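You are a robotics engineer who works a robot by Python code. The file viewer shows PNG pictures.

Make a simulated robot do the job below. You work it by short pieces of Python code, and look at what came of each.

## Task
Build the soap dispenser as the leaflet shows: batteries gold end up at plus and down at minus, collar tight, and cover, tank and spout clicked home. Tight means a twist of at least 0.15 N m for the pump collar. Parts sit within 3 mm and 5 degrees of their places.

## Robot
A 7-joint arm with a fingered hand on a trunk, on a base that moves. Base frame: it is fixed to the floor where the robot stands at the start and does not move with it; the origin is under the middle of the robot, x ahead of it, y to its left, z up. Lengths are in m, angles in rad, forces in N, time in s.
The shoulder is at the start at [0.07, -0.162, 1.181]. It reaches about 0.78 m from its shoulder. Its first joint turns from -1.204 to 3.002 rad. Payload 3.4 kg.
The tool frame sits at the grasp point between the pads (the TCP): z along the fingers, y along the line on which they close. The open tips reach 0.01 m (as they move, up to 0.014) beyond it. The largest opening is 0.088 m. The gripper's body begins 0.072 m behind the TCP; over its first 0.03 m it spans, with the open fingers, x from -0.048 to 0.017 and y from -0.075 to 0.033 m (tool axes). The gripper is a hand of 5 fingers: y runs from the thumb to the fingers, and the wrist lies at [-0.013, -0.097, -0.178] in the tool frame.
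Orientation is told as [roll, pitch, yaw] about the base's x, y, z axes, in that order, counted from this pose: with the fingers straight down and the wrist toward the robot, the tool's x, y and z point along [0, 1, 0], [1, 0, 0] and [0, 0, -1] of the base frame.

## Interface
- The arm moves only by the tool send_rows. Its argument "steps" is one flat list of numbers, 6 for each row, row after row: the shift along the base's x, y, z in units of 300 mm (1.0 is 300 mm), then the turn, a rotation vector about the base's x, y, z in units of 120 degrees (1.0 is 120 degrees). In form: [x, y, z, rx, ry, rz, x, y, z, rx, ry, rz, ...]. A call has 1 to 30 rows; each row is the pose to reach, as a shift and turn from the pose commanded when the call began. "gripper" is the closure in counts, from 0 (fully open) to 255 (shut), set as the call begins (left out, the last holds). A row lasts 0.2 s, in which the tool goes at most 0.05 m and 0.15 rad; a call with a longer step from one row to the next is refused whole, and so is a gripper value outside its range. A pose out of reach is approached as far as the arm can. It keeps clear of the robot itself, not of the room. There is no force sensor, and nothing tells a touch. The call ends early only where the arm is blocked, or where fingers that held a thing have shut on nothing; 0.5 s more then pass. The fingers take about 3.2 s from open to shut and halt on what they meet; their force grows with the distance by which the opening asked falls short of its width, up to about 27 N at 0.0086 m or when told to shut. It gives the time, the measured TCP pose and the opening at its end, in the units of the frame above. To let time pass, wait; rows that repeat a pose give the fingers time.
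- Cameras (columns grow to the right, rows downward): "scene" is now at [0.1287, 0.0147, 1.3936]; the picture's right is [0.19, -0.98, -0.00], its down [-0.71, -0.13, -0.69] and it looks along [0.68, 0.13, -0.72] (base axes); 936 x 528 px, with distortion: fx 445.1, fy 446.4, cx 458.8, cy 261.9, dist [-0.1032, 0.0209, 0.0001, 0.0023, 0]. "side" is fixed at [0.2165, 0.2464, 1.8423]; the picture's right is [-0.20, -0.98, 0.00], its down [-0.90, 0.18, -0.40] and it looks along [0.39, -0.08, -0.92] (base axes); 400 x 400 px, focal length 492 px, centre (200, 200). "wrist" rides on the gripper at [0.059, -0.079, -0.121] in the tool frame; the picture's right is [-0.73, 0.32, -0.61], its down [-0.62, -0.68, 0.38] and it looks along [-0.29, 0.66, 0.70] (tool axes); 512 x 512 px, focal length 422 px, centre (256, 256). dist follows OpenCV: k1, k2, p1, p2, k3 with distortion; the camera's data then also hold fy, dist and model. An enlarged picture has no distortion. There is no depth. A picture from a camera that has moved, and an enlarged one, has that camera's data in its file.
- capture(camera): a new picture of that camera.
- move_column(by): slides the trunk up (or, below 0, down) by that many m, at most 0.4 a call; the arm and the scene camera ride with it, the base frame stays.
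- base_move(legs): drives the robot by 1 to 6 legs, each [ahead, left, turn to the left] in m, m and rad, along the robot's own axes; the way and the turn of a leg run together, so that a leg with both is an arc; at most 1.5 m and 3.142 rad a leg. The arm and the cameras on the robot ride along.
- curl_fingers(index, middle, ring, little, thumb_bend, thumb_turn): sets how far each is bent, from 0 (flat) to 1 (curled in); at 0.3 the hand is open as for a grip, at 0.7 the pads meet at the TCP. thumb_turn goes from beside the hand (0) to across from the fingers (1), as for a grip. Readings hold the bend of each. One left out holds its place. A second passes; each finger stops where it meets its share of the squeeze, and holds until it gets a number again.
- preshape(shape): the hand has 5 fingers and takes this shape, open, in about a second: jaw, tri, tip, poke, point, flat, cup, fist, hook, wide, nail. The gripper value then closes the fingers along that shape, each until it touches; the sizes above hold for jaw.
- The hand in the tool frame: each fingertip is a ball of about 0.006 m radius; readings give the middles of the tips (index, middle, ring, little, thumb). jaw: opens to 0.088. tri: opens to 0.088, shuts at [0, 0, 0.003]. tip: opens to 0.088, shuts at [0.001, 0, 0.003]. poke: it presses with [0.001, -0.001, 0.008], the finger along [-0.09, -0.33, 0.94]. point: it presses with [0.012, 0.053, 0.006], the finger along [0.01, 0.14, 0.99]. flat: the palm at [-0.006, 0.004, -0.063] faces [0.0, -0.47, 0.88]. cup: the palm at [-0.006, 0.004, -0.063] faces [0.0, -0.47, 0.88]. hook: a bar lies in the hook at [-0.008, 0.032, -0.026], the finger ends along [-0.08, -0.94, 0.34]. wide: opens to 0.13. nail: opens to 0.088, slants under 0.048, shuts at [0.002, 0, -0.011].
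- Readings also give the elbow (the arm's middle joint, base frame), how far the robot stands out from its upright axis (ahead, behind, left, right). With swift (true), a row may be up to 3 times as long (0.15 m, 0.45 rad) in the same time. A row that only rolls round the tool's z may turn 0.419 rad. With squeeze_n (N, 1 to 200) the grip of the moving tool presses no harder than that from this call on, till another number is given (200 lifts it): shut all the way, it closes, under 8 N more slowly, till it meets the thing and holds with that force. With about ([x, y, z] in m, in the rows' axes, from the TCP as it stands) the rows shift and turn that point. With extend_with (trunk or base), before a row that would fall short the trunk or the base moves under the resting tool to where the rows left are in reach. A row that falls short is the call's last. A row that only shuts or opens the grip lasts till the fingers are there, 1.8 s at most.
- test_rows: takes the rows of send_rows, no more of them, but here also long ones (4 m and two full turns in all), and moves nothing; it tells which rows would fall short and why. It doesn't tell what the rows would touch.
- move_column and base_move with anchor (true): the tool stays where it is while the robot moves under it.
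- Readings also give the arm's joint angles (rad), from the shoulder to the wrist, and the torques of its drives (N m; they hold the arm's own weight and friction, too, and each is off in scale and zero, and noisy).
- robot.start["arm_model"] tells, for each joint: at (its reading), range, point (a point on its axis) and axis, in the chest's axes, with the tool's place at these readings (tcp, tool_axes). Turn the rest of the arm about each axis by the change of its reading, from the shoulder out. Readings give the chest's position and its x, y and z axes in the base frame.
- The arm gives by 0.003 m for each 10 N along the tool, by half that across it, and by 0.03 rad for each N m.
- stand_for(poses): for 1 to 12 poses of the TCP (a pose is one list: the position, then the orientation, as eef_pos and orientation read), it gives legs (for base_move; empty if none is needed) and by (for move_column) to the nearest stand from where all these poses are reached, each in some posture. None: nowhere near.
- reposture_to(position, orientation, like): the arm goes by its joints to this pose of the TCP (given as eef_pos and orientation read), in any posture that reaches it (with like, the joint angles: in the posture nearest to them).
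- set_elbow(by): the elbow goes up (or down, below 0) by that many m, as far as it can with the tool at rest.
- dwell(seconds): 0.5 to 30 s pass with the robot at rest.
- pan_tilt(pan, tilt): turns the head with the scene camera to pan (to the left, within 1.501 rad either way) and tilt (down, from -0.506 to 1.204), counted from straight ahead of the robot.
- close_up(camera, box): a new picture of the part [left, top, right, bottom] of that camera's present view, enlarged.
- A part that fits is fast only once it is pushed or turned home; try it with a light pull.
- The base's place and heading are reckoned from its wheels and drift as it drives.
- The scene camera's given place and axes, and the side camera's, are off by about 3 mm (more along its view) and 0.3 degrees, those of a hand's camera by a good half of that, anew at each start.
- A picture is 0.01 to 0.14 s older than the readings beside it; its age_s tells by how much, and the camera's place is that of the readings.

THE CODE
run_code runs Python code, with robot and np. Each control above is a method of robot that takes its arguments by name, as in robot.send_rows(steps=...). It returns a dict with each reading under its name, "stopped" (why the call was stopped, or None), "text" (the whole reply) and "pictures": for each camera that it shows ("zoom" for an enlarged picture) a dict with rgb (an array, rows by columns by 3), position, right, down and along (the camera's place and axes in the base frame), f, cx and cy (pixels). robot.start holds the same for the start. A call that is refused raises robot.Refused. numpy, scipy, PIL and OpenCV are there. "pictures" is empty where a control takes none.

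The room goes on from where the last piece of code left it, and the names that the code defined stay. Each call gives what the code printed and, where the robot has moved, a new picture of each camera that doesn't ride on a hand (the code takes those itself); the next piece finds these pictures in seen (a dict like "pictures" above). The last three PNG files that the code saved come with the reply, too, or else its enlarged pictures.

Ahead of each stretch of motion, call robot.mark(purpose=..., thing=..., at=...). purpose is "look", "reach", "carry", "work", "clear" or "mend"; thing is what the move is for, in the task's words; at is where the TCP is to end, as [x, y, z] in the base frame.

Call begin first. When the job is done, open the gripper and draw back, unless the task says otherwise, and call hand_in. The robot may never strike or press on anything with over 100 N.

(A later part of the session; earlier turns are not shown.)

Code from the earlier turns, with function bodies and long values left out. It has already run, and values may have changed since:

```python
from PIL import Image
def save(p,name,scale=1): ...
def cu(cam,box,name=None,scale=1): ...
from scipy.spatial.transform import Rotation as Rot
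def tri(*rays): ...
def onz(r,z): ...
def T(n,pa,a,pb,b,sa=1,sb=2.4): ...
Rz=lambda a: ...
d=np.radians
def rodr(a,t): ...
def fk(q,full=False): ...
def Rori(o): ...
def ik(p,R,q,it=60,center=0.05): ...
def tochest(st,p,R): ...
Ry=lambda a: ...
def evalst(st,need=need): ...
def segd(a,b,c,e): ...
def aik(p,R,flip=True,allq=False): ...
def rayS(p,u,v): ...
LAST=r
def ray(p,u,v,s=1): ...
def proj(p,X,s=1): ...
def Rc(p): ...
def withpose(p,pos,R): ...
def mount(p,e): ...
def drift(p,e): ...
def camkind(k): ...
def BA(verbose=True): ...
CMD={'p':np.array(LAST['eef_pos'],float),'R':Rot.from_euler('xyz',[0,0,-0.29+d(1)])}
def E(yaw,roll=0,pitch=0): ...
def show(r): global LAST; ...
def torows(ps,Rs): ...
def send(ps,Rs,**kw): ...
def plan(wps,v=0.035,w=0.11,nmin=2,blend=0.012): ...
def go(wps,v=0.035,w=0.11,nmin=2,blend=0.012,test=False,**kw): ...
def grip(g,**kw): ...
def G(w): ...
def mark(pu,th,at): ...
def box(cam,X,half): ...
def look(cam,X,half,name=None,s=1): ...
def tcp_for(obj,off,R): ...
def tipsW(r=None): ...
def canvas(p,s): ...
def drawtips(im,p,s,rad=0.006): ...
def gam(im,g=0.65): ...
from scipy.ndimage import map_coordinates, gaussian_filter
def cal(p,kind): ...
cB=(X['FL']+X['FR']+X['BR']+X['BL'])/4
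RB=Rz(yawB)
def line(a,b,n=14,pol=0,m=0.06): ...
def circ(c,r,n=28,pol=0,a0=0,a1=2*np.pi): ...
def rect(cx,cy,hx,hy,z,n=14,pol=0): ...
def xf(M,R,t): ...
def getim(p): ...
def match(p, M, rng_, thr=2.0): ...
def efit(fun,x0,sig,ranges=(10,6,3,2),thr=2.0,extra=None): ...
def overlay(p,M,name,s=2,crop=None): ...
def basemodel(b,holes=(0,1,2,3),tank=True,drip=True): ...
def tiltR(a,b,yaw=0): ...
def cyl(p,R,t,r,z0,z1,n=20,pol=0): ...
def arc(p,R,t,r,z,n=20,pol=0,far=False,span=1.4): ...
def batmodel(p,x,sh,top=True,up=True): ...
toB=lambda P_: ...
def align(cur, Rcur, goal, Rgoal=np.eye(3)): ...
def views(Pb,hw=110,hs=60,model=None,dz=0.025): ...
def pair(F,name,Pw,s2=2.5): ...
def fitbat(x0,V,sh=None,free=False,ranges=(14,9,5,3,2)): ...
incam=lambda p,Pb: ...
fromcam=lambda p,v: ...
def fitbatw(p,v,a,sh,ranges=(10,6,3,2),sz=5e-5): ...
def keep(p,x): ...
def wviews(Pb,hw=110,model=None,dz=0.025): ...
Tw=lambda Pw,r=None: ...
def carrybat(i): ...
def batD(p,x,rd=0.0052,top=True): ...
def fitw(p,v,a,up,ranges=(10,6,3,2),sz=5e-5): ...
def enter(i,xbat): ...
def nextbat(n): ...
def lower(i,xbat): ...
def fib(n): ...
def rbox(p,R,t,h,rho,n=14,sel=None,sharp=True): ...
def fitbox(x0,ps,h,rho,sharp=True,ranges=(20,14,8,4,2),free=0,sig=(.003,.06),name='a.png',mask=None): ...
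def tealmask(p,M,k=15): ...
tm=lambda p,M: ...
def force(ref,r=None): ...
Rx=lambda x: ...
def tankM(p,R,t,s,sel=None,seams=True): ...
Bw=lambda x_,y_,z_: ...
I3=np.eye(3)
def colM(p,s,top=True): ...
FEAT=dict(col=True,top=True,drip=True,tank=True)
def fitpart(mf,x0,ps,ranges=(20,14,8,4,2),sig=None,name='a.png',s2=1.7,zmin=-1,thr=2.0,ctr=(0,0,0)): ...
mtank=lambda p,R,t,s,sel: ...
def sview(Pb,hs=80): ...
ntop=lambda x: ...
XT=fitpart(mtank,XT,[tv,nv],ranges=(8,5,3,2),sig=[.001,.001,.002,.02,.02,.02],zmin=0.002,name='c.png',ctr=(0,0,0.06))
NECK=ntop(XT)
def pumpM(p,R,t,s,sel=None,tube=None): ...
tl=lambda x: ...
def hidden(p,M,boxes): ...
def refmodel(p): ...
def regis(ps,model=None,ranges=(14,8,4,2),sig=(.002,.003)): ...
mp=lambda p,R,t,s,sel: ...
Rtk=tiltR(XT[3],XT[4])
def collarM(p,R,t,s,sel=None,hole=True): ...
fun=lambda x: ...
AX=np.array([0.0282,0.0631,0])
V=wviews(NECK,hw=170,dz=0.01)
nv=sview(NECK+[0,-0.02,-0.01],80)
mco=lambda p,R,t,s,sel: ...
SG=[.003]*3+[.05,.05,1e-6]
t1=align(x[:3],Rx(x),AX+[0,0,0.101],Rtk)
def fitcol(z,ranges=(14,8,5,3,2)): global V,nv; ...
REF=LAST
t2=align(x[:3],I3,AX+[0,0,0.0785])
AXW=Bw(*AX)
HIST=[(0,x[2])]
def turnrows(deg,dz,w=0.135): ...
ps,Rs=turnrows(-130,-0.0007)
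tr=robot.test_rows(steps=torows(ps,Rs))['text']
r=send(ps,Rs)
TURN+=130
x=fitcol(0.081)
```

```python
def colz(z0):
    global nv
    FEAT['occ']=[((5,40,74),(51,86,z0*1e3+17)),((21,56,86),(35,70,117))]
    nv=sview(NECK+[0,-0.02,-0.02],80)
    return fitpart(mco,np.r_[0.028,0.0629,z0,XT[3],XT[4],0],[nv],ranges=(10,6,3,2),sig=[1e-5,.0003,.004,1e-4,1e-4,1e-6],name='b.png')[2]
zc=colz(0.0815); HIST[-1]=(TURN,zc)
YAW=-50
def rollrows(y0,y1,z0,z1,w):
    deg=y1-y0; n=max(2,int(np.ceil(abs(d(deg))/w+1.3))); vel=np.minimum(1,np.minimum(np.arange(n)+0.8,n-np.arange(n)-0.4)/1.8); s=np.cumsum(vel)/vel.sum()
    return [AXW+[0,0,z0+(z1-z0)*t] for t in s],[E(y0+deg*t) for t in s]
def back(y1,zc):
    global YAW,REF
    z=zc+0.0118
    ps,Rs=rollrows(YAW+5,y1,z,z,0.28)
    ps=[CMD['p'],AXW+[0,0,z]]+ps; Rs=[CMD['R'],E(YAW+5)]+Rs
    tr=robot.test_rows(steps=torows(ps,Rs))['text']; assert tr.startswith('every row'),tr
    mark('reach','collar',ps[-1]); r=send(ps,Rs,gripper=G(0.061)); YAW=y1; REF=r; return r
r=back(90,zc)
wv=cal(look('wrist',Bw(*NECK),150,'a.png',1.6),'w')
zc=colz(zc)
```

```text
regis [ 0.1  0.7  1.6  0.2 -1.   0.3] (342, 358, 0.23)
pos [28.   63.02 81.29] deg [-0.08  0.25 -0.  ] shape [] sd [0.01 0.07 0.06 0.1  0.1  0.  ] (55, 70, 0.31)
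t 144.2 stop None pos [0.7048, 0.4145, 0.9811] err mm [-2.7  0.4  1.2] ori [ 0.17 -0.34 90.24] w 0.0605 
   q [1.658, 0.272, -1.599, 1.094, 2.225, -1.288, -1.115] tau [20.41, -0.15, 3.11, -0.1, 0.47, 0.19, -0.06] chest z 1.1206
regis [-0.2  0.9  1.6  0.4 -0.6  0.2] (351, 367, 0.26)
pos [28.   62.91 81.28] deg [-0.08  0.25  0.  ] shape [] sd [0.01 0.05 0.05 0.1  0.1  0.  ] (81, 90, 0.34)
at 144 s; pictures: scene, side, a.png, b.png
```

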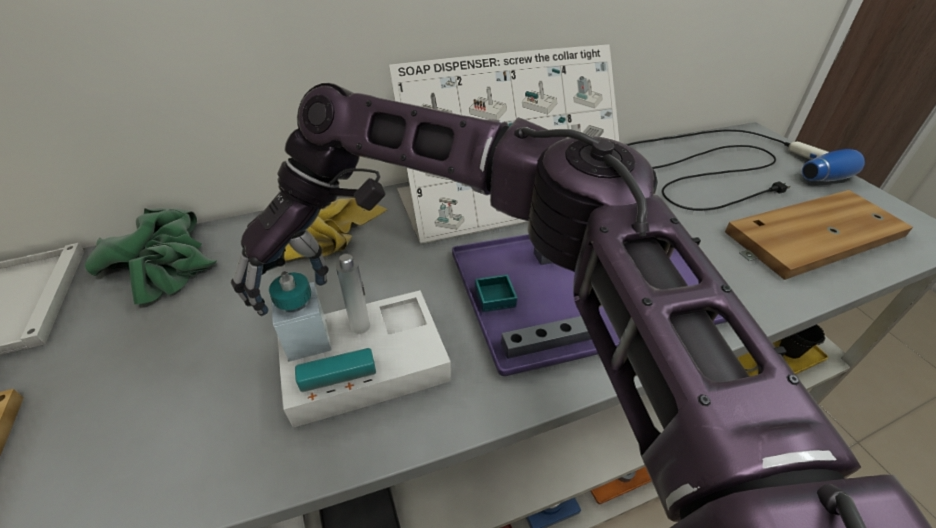

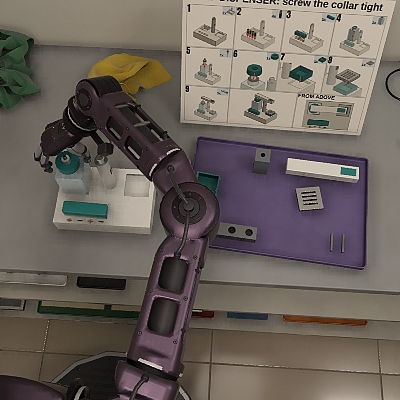

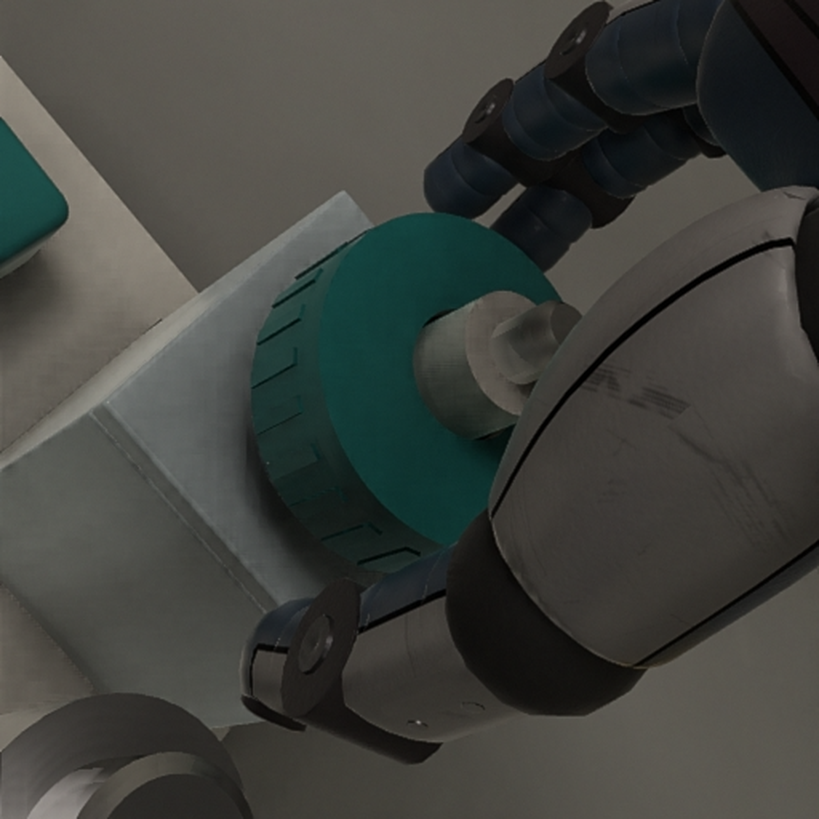

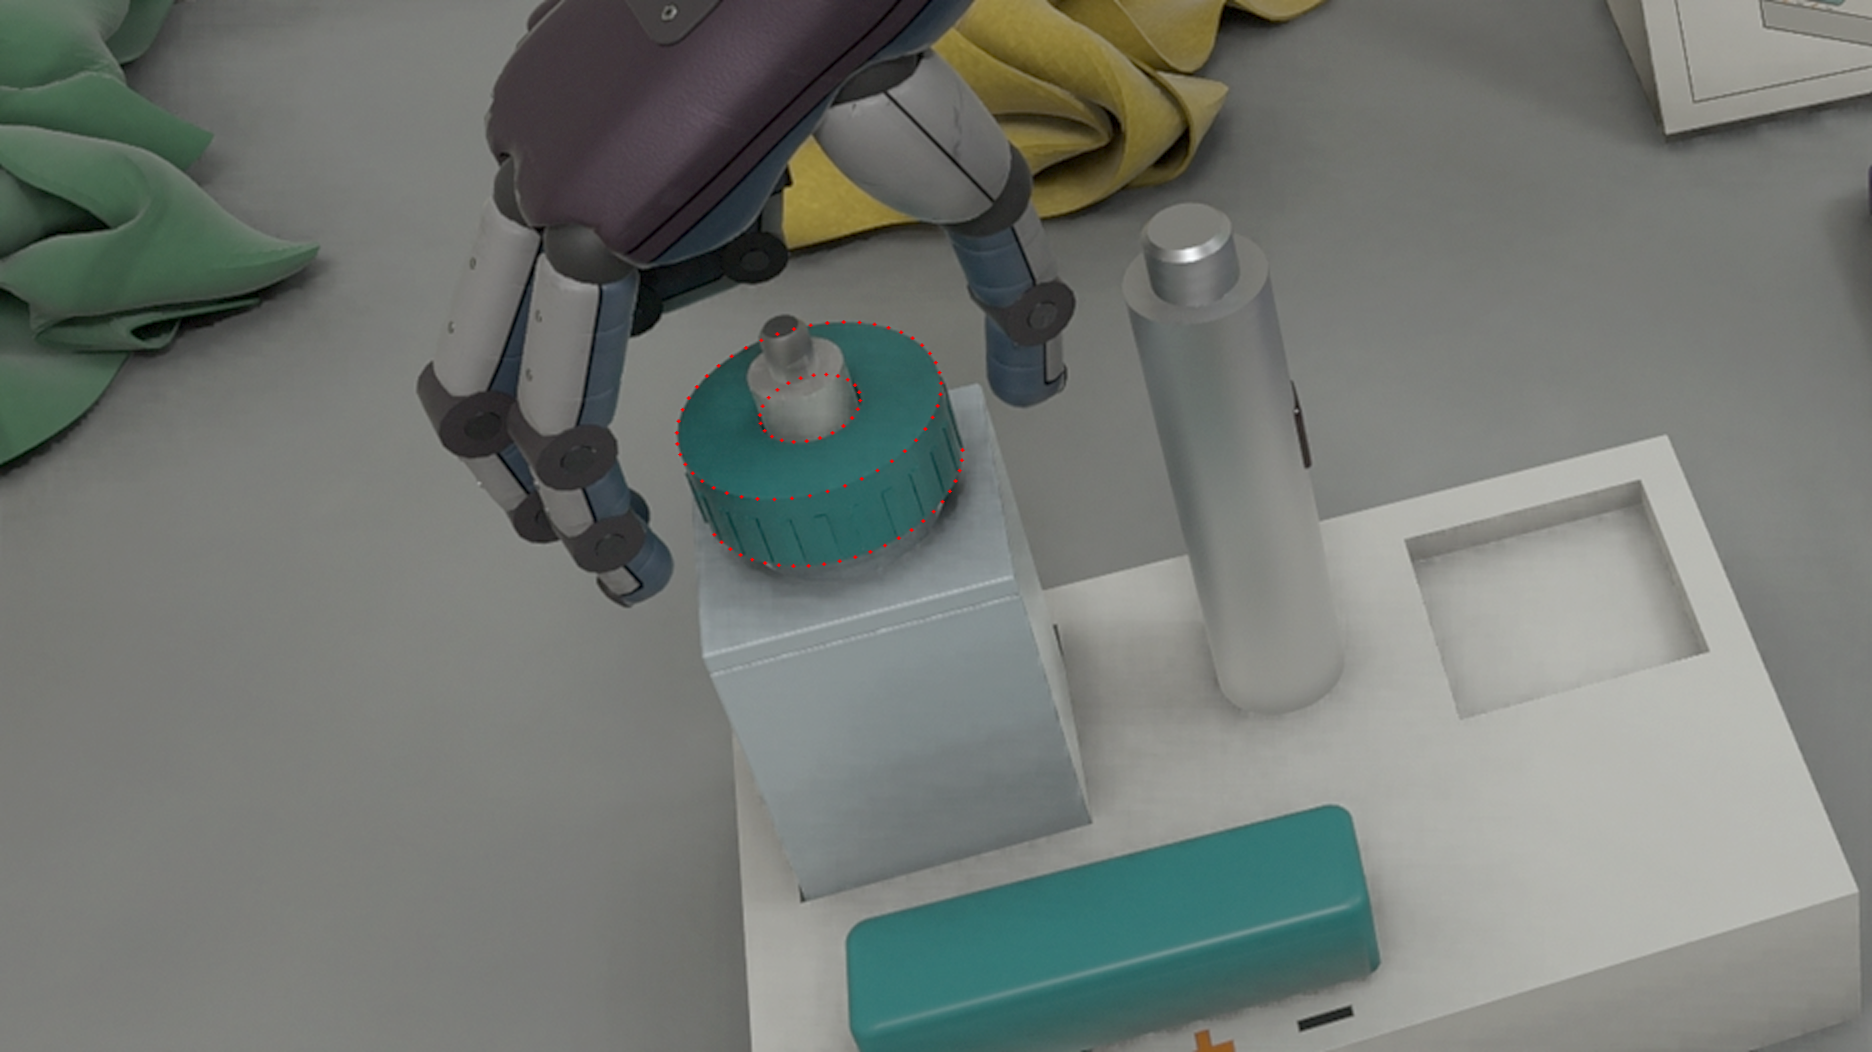

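```python
def stroke(y1,pitch=0.0035,sq=12,close=True,pre=0.0015,w=0.2):
    global YAW,TURN
    z=CMD['p'][2]-cB[2]
    ps,Rs=rollrows(YAW,y1,z-(pre if close else 0),z-(pre if close else 0)-pitch*(YAW-y1)/360,w)
    mark('work','collar',ps[-1])
    if close: r=send([CMD['p']]+ps,[CMD['R']]+Rs,gripper=255,squeeze_n=sq)
    else: r=send(ps,Rs)
    print(r['fingertips']); TURN+=YAW-y1; YAW=y1; return r
def ribs(p,zc,a0=None):
    # brightness round the collar's skirt, by angle in dispenser axes
    th=np.arange(0,360,0.25); c=toB(p['position'])-AX; ac=np.degrees(np.arctan2(c[1],c[0])); th=np.round(ac)+np.arange(-70,70,0.25); out=[]
    for z in np.arange(0.016,0.0,-0.00025):
        P_=np.c_[0.028+0.0228*np.cos(d(th)),0.0629+0.0228*np.sin(d(th)),np.full(len(th),zc+z)]; u=proj(p,P_@RB.T+cB)
        out.append(map_coordinates(getim(p)[...,1],[u[:,1],u[:,0]],order=1))
    return th,np.array(out)
WB=box('wrist',Bw(*NECK)+[0,0,0.003],90)
w_a=cu('wrist',WB)
r=stroke(-58); zc=colz(zc-0.0013); HIST.append((TURN,zc)); print(HIST)
w_b=cu('wrist',WB)
Image.fromarray(np.hstack([gam(canvas(w_a,1.5),0.5),gam(canvas(w_b,1.5),0.5)])).save('a.png')
```

```text
t 148.8 stop None pos [0.7052, 0.4147, 0.9796] err mm [-2.3  0.6  2.6] ori [  0.11  -0.06 -58.16] w 0.0371 
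   q [2.075, -0.058, -2.142, 1.463, 1.6, -1.414, 2.136] tau [15.27, 1.63, 1.83, -1.46, -0.16, -0.33, -0.04] chest z 1.1215
[[0.0075, 0.0251, 0.003], [-0.0077, 0.0233, 0.0031], [-0.0205, -0.0045, -0.0544], [-0.0314, -0.0066, -0.0593], [-0.0011, -0.0266, 0.0019]]
regis [ 0.2  0.7  1.8  0.2 -1.   0.2] (340, 356, 0.22)
pos [28.   62.99 80.09] deg [-0.08  0.25 -0.  ] shape [] sd [0.01 0.07 0.07 0.1  0.1  0.  ] (60, 76, 0.37)
[(0, np.float64(0.08239169784231042)), (130, np.float64(0.08128748315705889)), (278, np.float64(0.08009307581135368))]
at 149 s; pictures: scene, side, b.png, a.png
```

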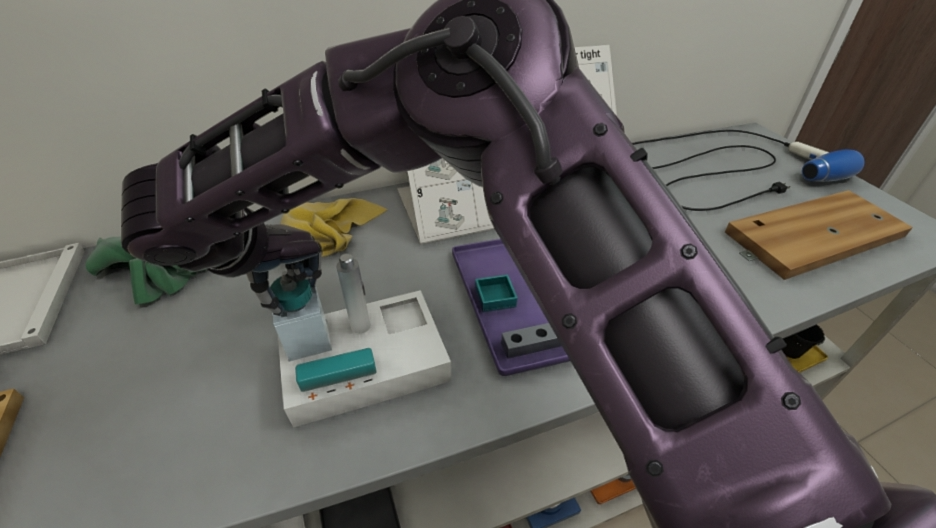

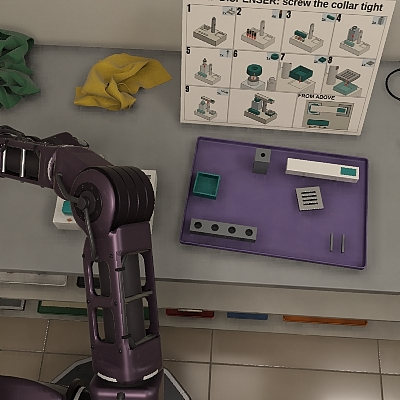

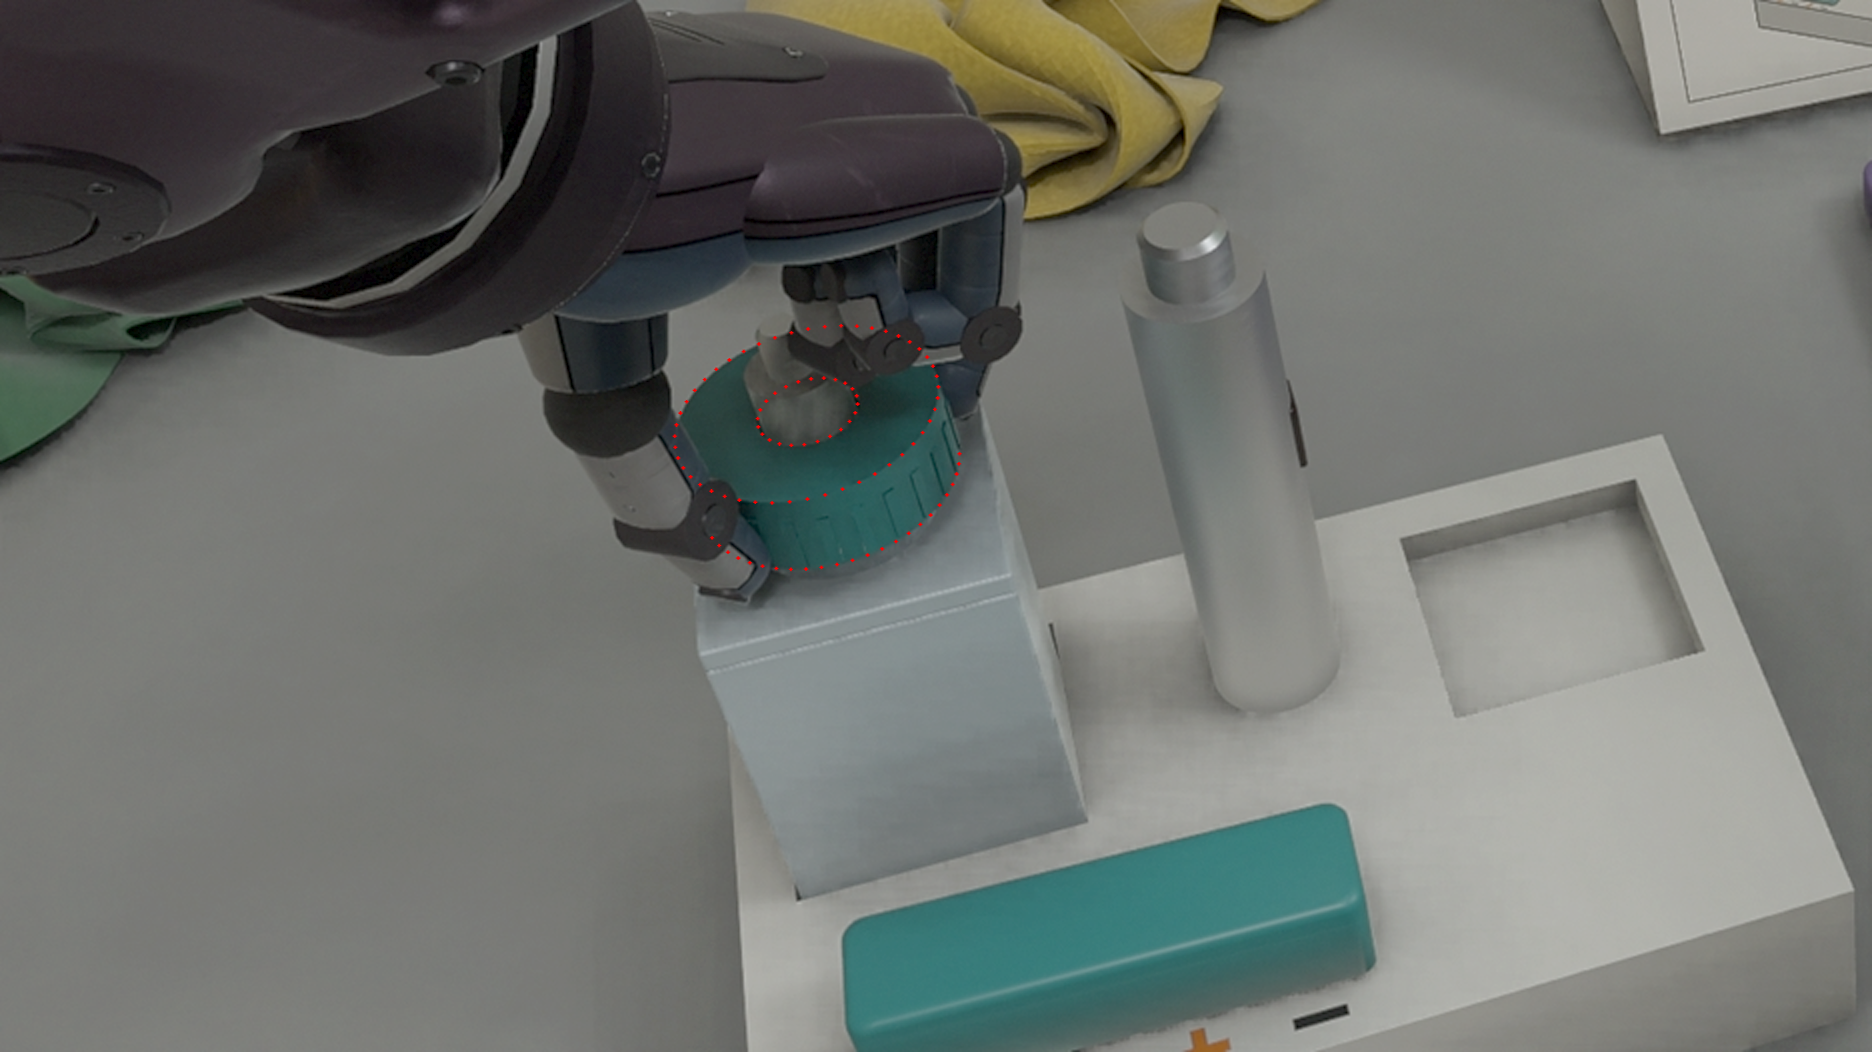

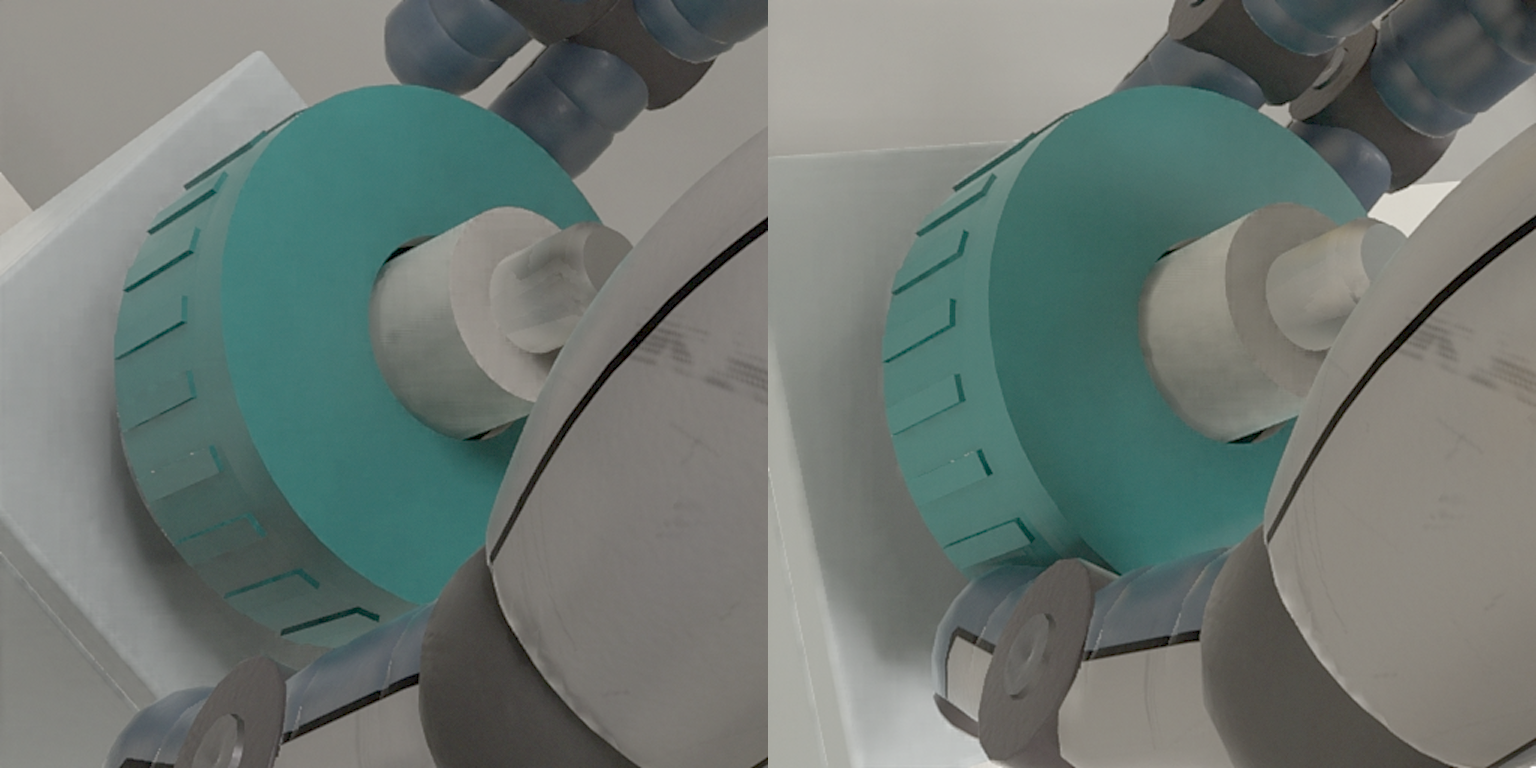

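```python
def basecheck():
    p=cal(look('scene',Bw(0,0,0.02),95),'n'); M=refmodel(p); M[:,:3]-=cB
    x,sd,st_=efit(lambda x:[(mount(p,np.array([-0.1,0.8,1.6,0.25,-0.6,0.35])*1e-3),xf(M,Rz(x[2]),cB+[x[0],x[1],0]))],np.zeros(3),[.005,.005,.05],ranges=(14,8,4,2))
    print('base moved mm',np.round(x[:2]*1e3,1),'deg',round(np.degrees(x[2]),2),st_); return st_[0]>200 and abs(x[2])<d(0.6)
def part(y1,close):
    global zc
    deg=YAW-y1; z0=zc
    r=stroke(y1,pitch=0.003,sq=9,close=close); zc=colz(zc-0.003*deg/360); HIST.append((TURN,round(float(zc)*1e3,2)))
    w_b=cu('wrist',WB); Image.fromarray(np.hstack([gam(canvas(w_a,1.5),0.5),gam(canvas(w_b,1.5),0.5)])).save('a.png')
    ok=basecheck(); print('sank',round((z0-zc)*1e3,2),'expected',round(3*deg/360,2))
    return r['stopped'] is None and ok and (z0-zc)>0.003*deg/360-0.00013
r=back(90,zc); zc=colz(zc); w_a=cu('wrist',WB)
free=part(19,True)
if free: free=part(-52,False)
print(free,HIST)
```

```text
t 153.1 stop None pos [0.7056, 0.4142, 0.9799] err mm [-1.9  0.1  1.2] ori [-0.17 -0.17 90.07] w 0.0626 
   q [1.639, 0.272, -1.562, 1.096, 2.183, -1.3, -1.101] tau [19.91, -0.32, 3.17, -0.13, 0.51, 0.23, -0.1] chest z 1.1201
regis [ 0.1  0.8  1.6  0.2 -0.8  0.2] (344, 360, 0.23)
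pos [28.   62.91 80.06] deg [-0.08  0.25  0.  ] shape [] sd [0.01 0.06 0.06 0.1  0.1  0.  ] (79, 91, 0.34)
t 156.6 stop None pos [0.707, 0.4145, 0.978] err mm [-0.5  0.4  1.4] ori [ 0.11 -0.34 18.96] w 0.0377 
   q [2.044, 0.333, -2.101, 1.719, 1.45, -0.677, 0.901] tau [17.19, -0.28, 2.8, -0.79, -0.21, 0.22, -0.06] chest z 1.1203
[[0.0073, 0.0243, 0.0027], [-0.008, 0.0234, 0.0033], [-0.0217, -0.0035, -0.0545], [-0.032, -0.0043, -0.0596], [0.0, -0.0272, 0.0028]]
regis [-0.2  0.8  1.5  0.2 -0.6  0.1] (335, 343, 0.19)
pos [28.   62.88 79.49] deg [-0.08  0.25  0.  ] shape [] sd [0.01 0.07 0.08 0.1  0.1  0.  ] (47, 60, 0.42)
base moved mm [-0.  -0.1] deg 0.01 (379, 390, 0.21)
sank 0.56 expected 0.59
t 158.4 stop None pos [0.7076, 0.4135, 0.9762] err mm [ 0.1 -0.6  0.2] ori [  0.29   0.06 -51.85] w 0.0372 
   q [2.089, -0.028, -2.145, 1.517, 1.557, -1.351, 2.075] tau [16.39, 1.86, 2.46, -1.61, -0.51, 0.1, -0.02] chest z 1.1198
[[0.0073, 0.0243, 0.0027], [-0.008, 0.0234, 0.0033], [-0.0217, -0.0035, -0.0545], [-0.032, -0.0043, -0.0596], [0.0, -0.0272, 0.0028]]
regis [ 0.1  0.8  1.6  0.2 -0.9  0.2] (337, 354, 0.22)
pos [28.   63.04 78.89] deg [-0.08  0.25 -0.  ] shape [] sd [0.01 0.08 0.07 0.1  0.1  0.  ] (54, 68, 0.39)
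base moved mm [ 0.  -0.1] deg -0.0 (385, 402, 0.23)
sank 0.6 expected 0.59
True [(0, np.float64(0.08239169784231042)), (130, np.float64(0.08128748315705889)), (278, np.float64(0.08009307581135368)), (349, 79.49), (420, 78.89)]
at 158 s; pictures: scene, side, b.png, a.png
```

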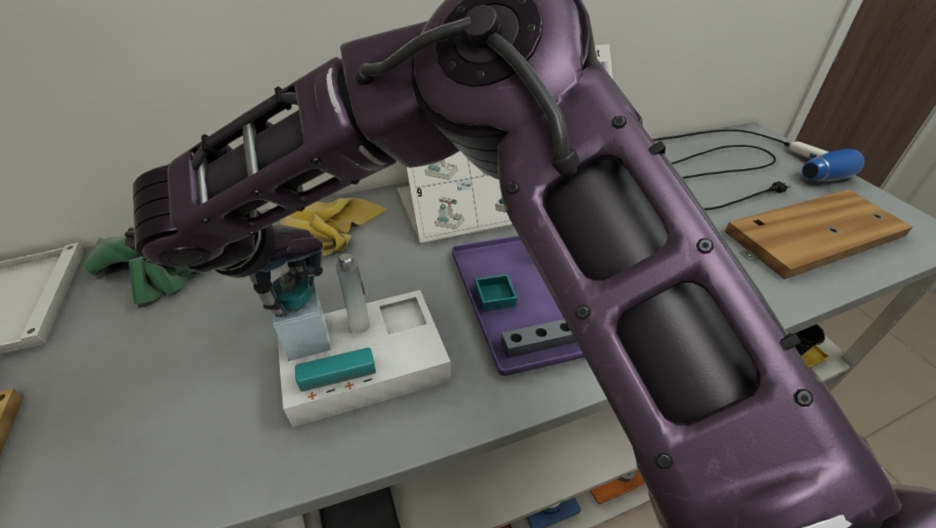

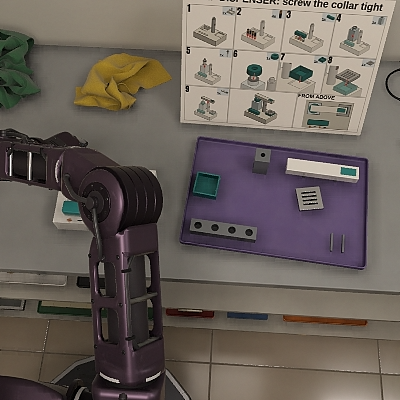

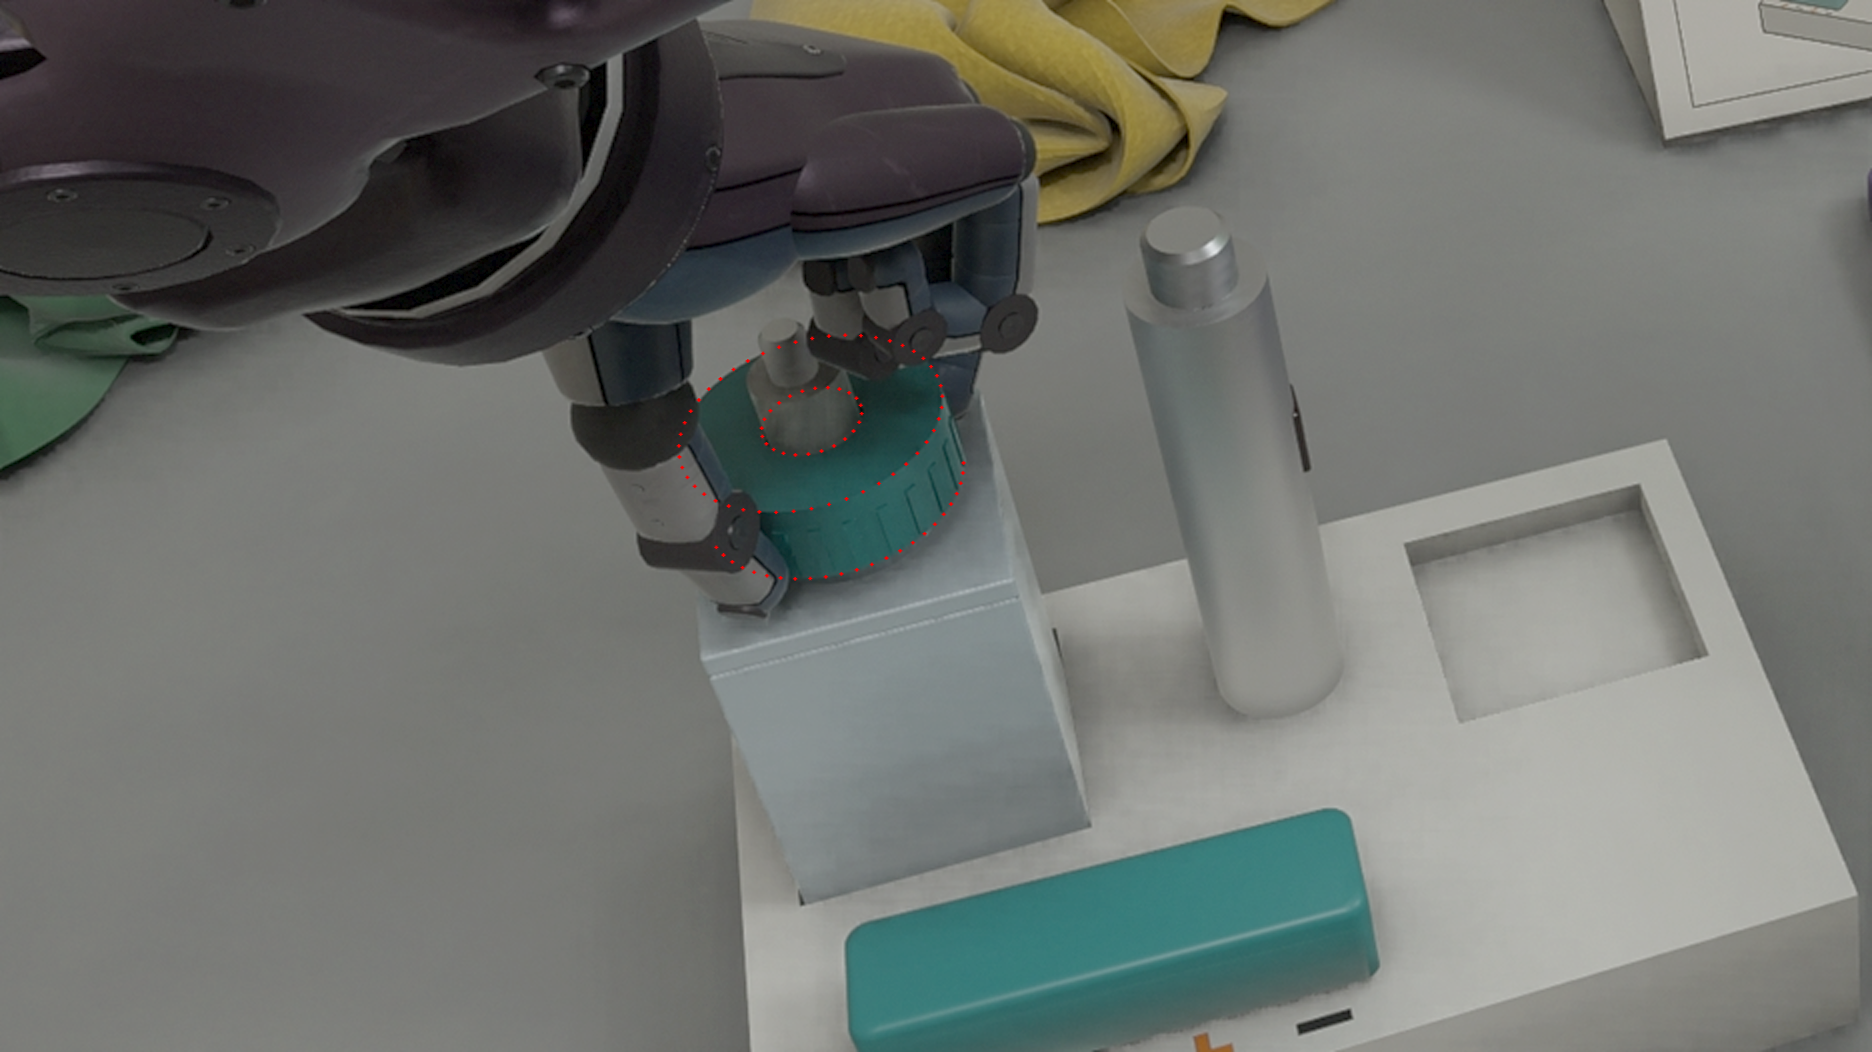

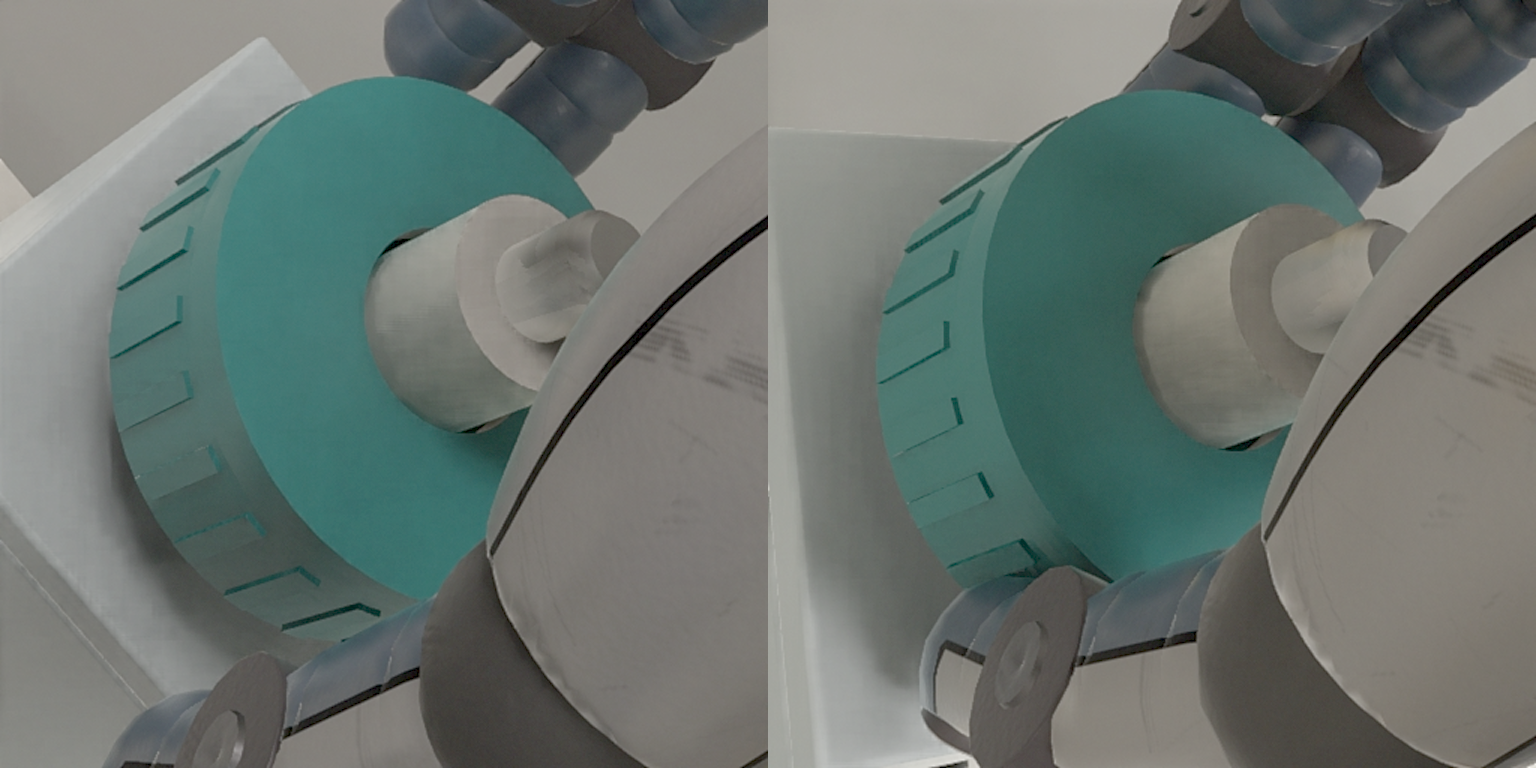

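```python
for k in range(2):
    r=back(90,zc+0.0015); assert r['stopped'] is None
    zc=colz(zc); w_a=cu('wrist',WB)
    free=part(19,True)
    if free: free=part(-52,False)
    if not free: break
print(free,HIST)
```

```text
t 161.8 stop None pos [0.7063, 0.415, 0.9794] err mm [-1.2  0.9  0.4] ori [ 0.06 -0.46 90.18] w 0.0627 
   q [1.653, 0.271, -1.59, 1.094, 2.217, -1.292, -1.112] tau [20.74, -0.11, 3.63, -0.02, 0.59, 0.14, -0.11] chest z 1.1198
regis [-0.   0.9  1.6  0.5 -0.7  0.2] (347, 364, 0.26)
pos [28.   62.89 78.83] deg [-0.08  0.25  0.  ] shape [] sd [0.01 0.05 0.05 0.1  0.1  0.  ] (83, 89, 0.32)
t 164.9 stop None pos [0.7071, 0.4141, 0.9782] err mm [-0.4 -0.   1.3] ori [ 0.29 -0.17 19.14] w 0.0378 
   q [2.04, 0.337, -2.098, 1.719, 1.457, -0.679, 0.888] tau [16.97, 0.16, 2.63, -1.02, -0.12, -0.13, -0.12] chest z 1.1208
[[0.008, 0.0236, 0.0036], [-0.0066, 0.0237, 0.0028], [-0.021, -0.0037, -0.0551], [-0.0308, -0.0044, -0.0584], [-0.0014, -0.0277, 0.0019]]
regis [-0.   0.7  1.7  0.2 -0.9  0. ] (346, 362, 0.27)
pos [28.   62.9  78.23] deg [-0.08  0.25  0.  ] shape [] sd [0.01 0.07 0.08 0.1  0.1  0.  ] (44, 63, 0.4)
base moved mm [-0. -0.] deg -0.0 (390, 403, 0.27)
sank 0.59 expected 0.59
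t 166.9 stop None pos [0.7059, 0.4152, 0.9766] err mm [-1.6  1.1  0.3] ori [  0.    0.  -52.2] w 0.038 
   q [2.082, -0.028, -2.138, 1.513, 1.555, -1.363, 2.077] tau [15.66, 1.33, 2.87, -0.77, 0.2, 0.14, -0.09] chest z 1.1208
[[0.008, 0.0236, 0.0036], [-0.0066, 0.0237, 0.0028], [-0.021, -0.0037, -0.0551], [-0.0308, -0.0044, -0.0584], [-0.0007, -0.027, 0.0017]]
regis [-0.1  0.9  1.5  0.5 -0.7  0.2] (344, 358, 0.23)
pos [28.   63.07 77.63] deg [-0.08  0.25 -0.  ] shape [] sd [0.01 0.07 0.07 0.1  0.1  0.  ] (56, 69, 0.38)
base moved mm [-0.1 -0. ] deg -0.01 (391, 404, 0.24)
sank 0.6 expected 0.59
t 170.5 stop None pos [0.7054, 0.415, 0.9778] err mm [-2.1  0.9  0.1] ori [ 0.11 -0.46 90.3 ] w 0.0613 
   q [1.653, 0.274, -1.599, 1.096, 2.222, -1.286, -1.117] tau [19.65, -0.04, 3.27, 0.08, 0.48, 0.11, -0.11] chest z 1.1207
regis [-0.2  0.9  1.6  0.4 -0.4  0.4] (338, 349, 0.2)
pos [28.   62.94 77.66] deg [-0.08  0.25  0.  ] shape [] sd [0.01 0.06 0.06 0.1  0.1  0.  ] (74, 91, 0.33)
t 173.7 stop None pos [0.7069, 0.4145, 0.9766] err mm [-0.6  0.4  1. ] ori [-0.11 -0.34 18.96] w 0.0377 
   q [2.072, 0.318, -2.145, 1.724, 1.464, -0.642, 0.915] tau [16.63, 0.62, 2.1, -1.37, -0.37, -0.49, -0.23] chest z 1.12
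[[0.0065, 0.0253, 0.0032], [-0.0064, 0.0256, 0.0031], [-0.0213, -0.0041, -0.0547], [-0.0307, -0.0044, -0.0592], [0.0005, -0.0261, 0.0019]]
regis [ 0.   0.8  1.7  0.3 -0.9  0.1] (340, 356, 0.26)
pos [28.   62.82 77.07] deg [-0.08  0.25 -0.  ] shape [] sd [0.01 0.07 0.08 0.1  0.1  0.  ] (44, 60, 0.34)
base moved mm [-0. -0.] deg 0.01 (383, 402, 0.25)
sank 0.59 expected 0.59
t 175.7 stop None pos [0.706, 0.4152, 0.9755] err mm [-1.5  1.1  0.4] ori [  0.23  -0.29 -52.2 ] w 0.0382 
   q [2.082, -0.028, -2.138, 1.52, 1.548, -1.363, 2.089] tau [15.56, 1.45, 2.36, -1.18, 0.19, -0.41, -0.11] chest z 1.1207
[[0.0065, 0.0253, 0.0032], [-0.0064, 0.0256, 0.0031], [-0.0213, -0.0041, -0.0547], [-0.0307, -0.0044, -0.0592], [-0.0012, -0.0264, 0.0024]]
regis [-0.   0.7  1.7  0.1 -0.9  0.1] (339, 357, 0.23)
pos [28.   63.05 76.46] deg [-0.08  0.25 -0.  ] shape [] sd [0.01 0.07 0.07 0.1  0.1  0.  ] (51, 66, 0.32)
base moved mm [-0. -0.] deg -0.0 (388, 403, 0.22)
sank 0.61 expected 0.59
True [(0, np.float64(0.08239169784231042)), (130, np.float64(0.08128748315705889)), (278, np.float64(0.08009307581135368)), (349, 79.49), (420, 78.89), (491, 78.23), (562, 77.63), (633, 77.07), (704, 76.46)]
at 176 s; pictures: scene, side, b.png, a.png
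```

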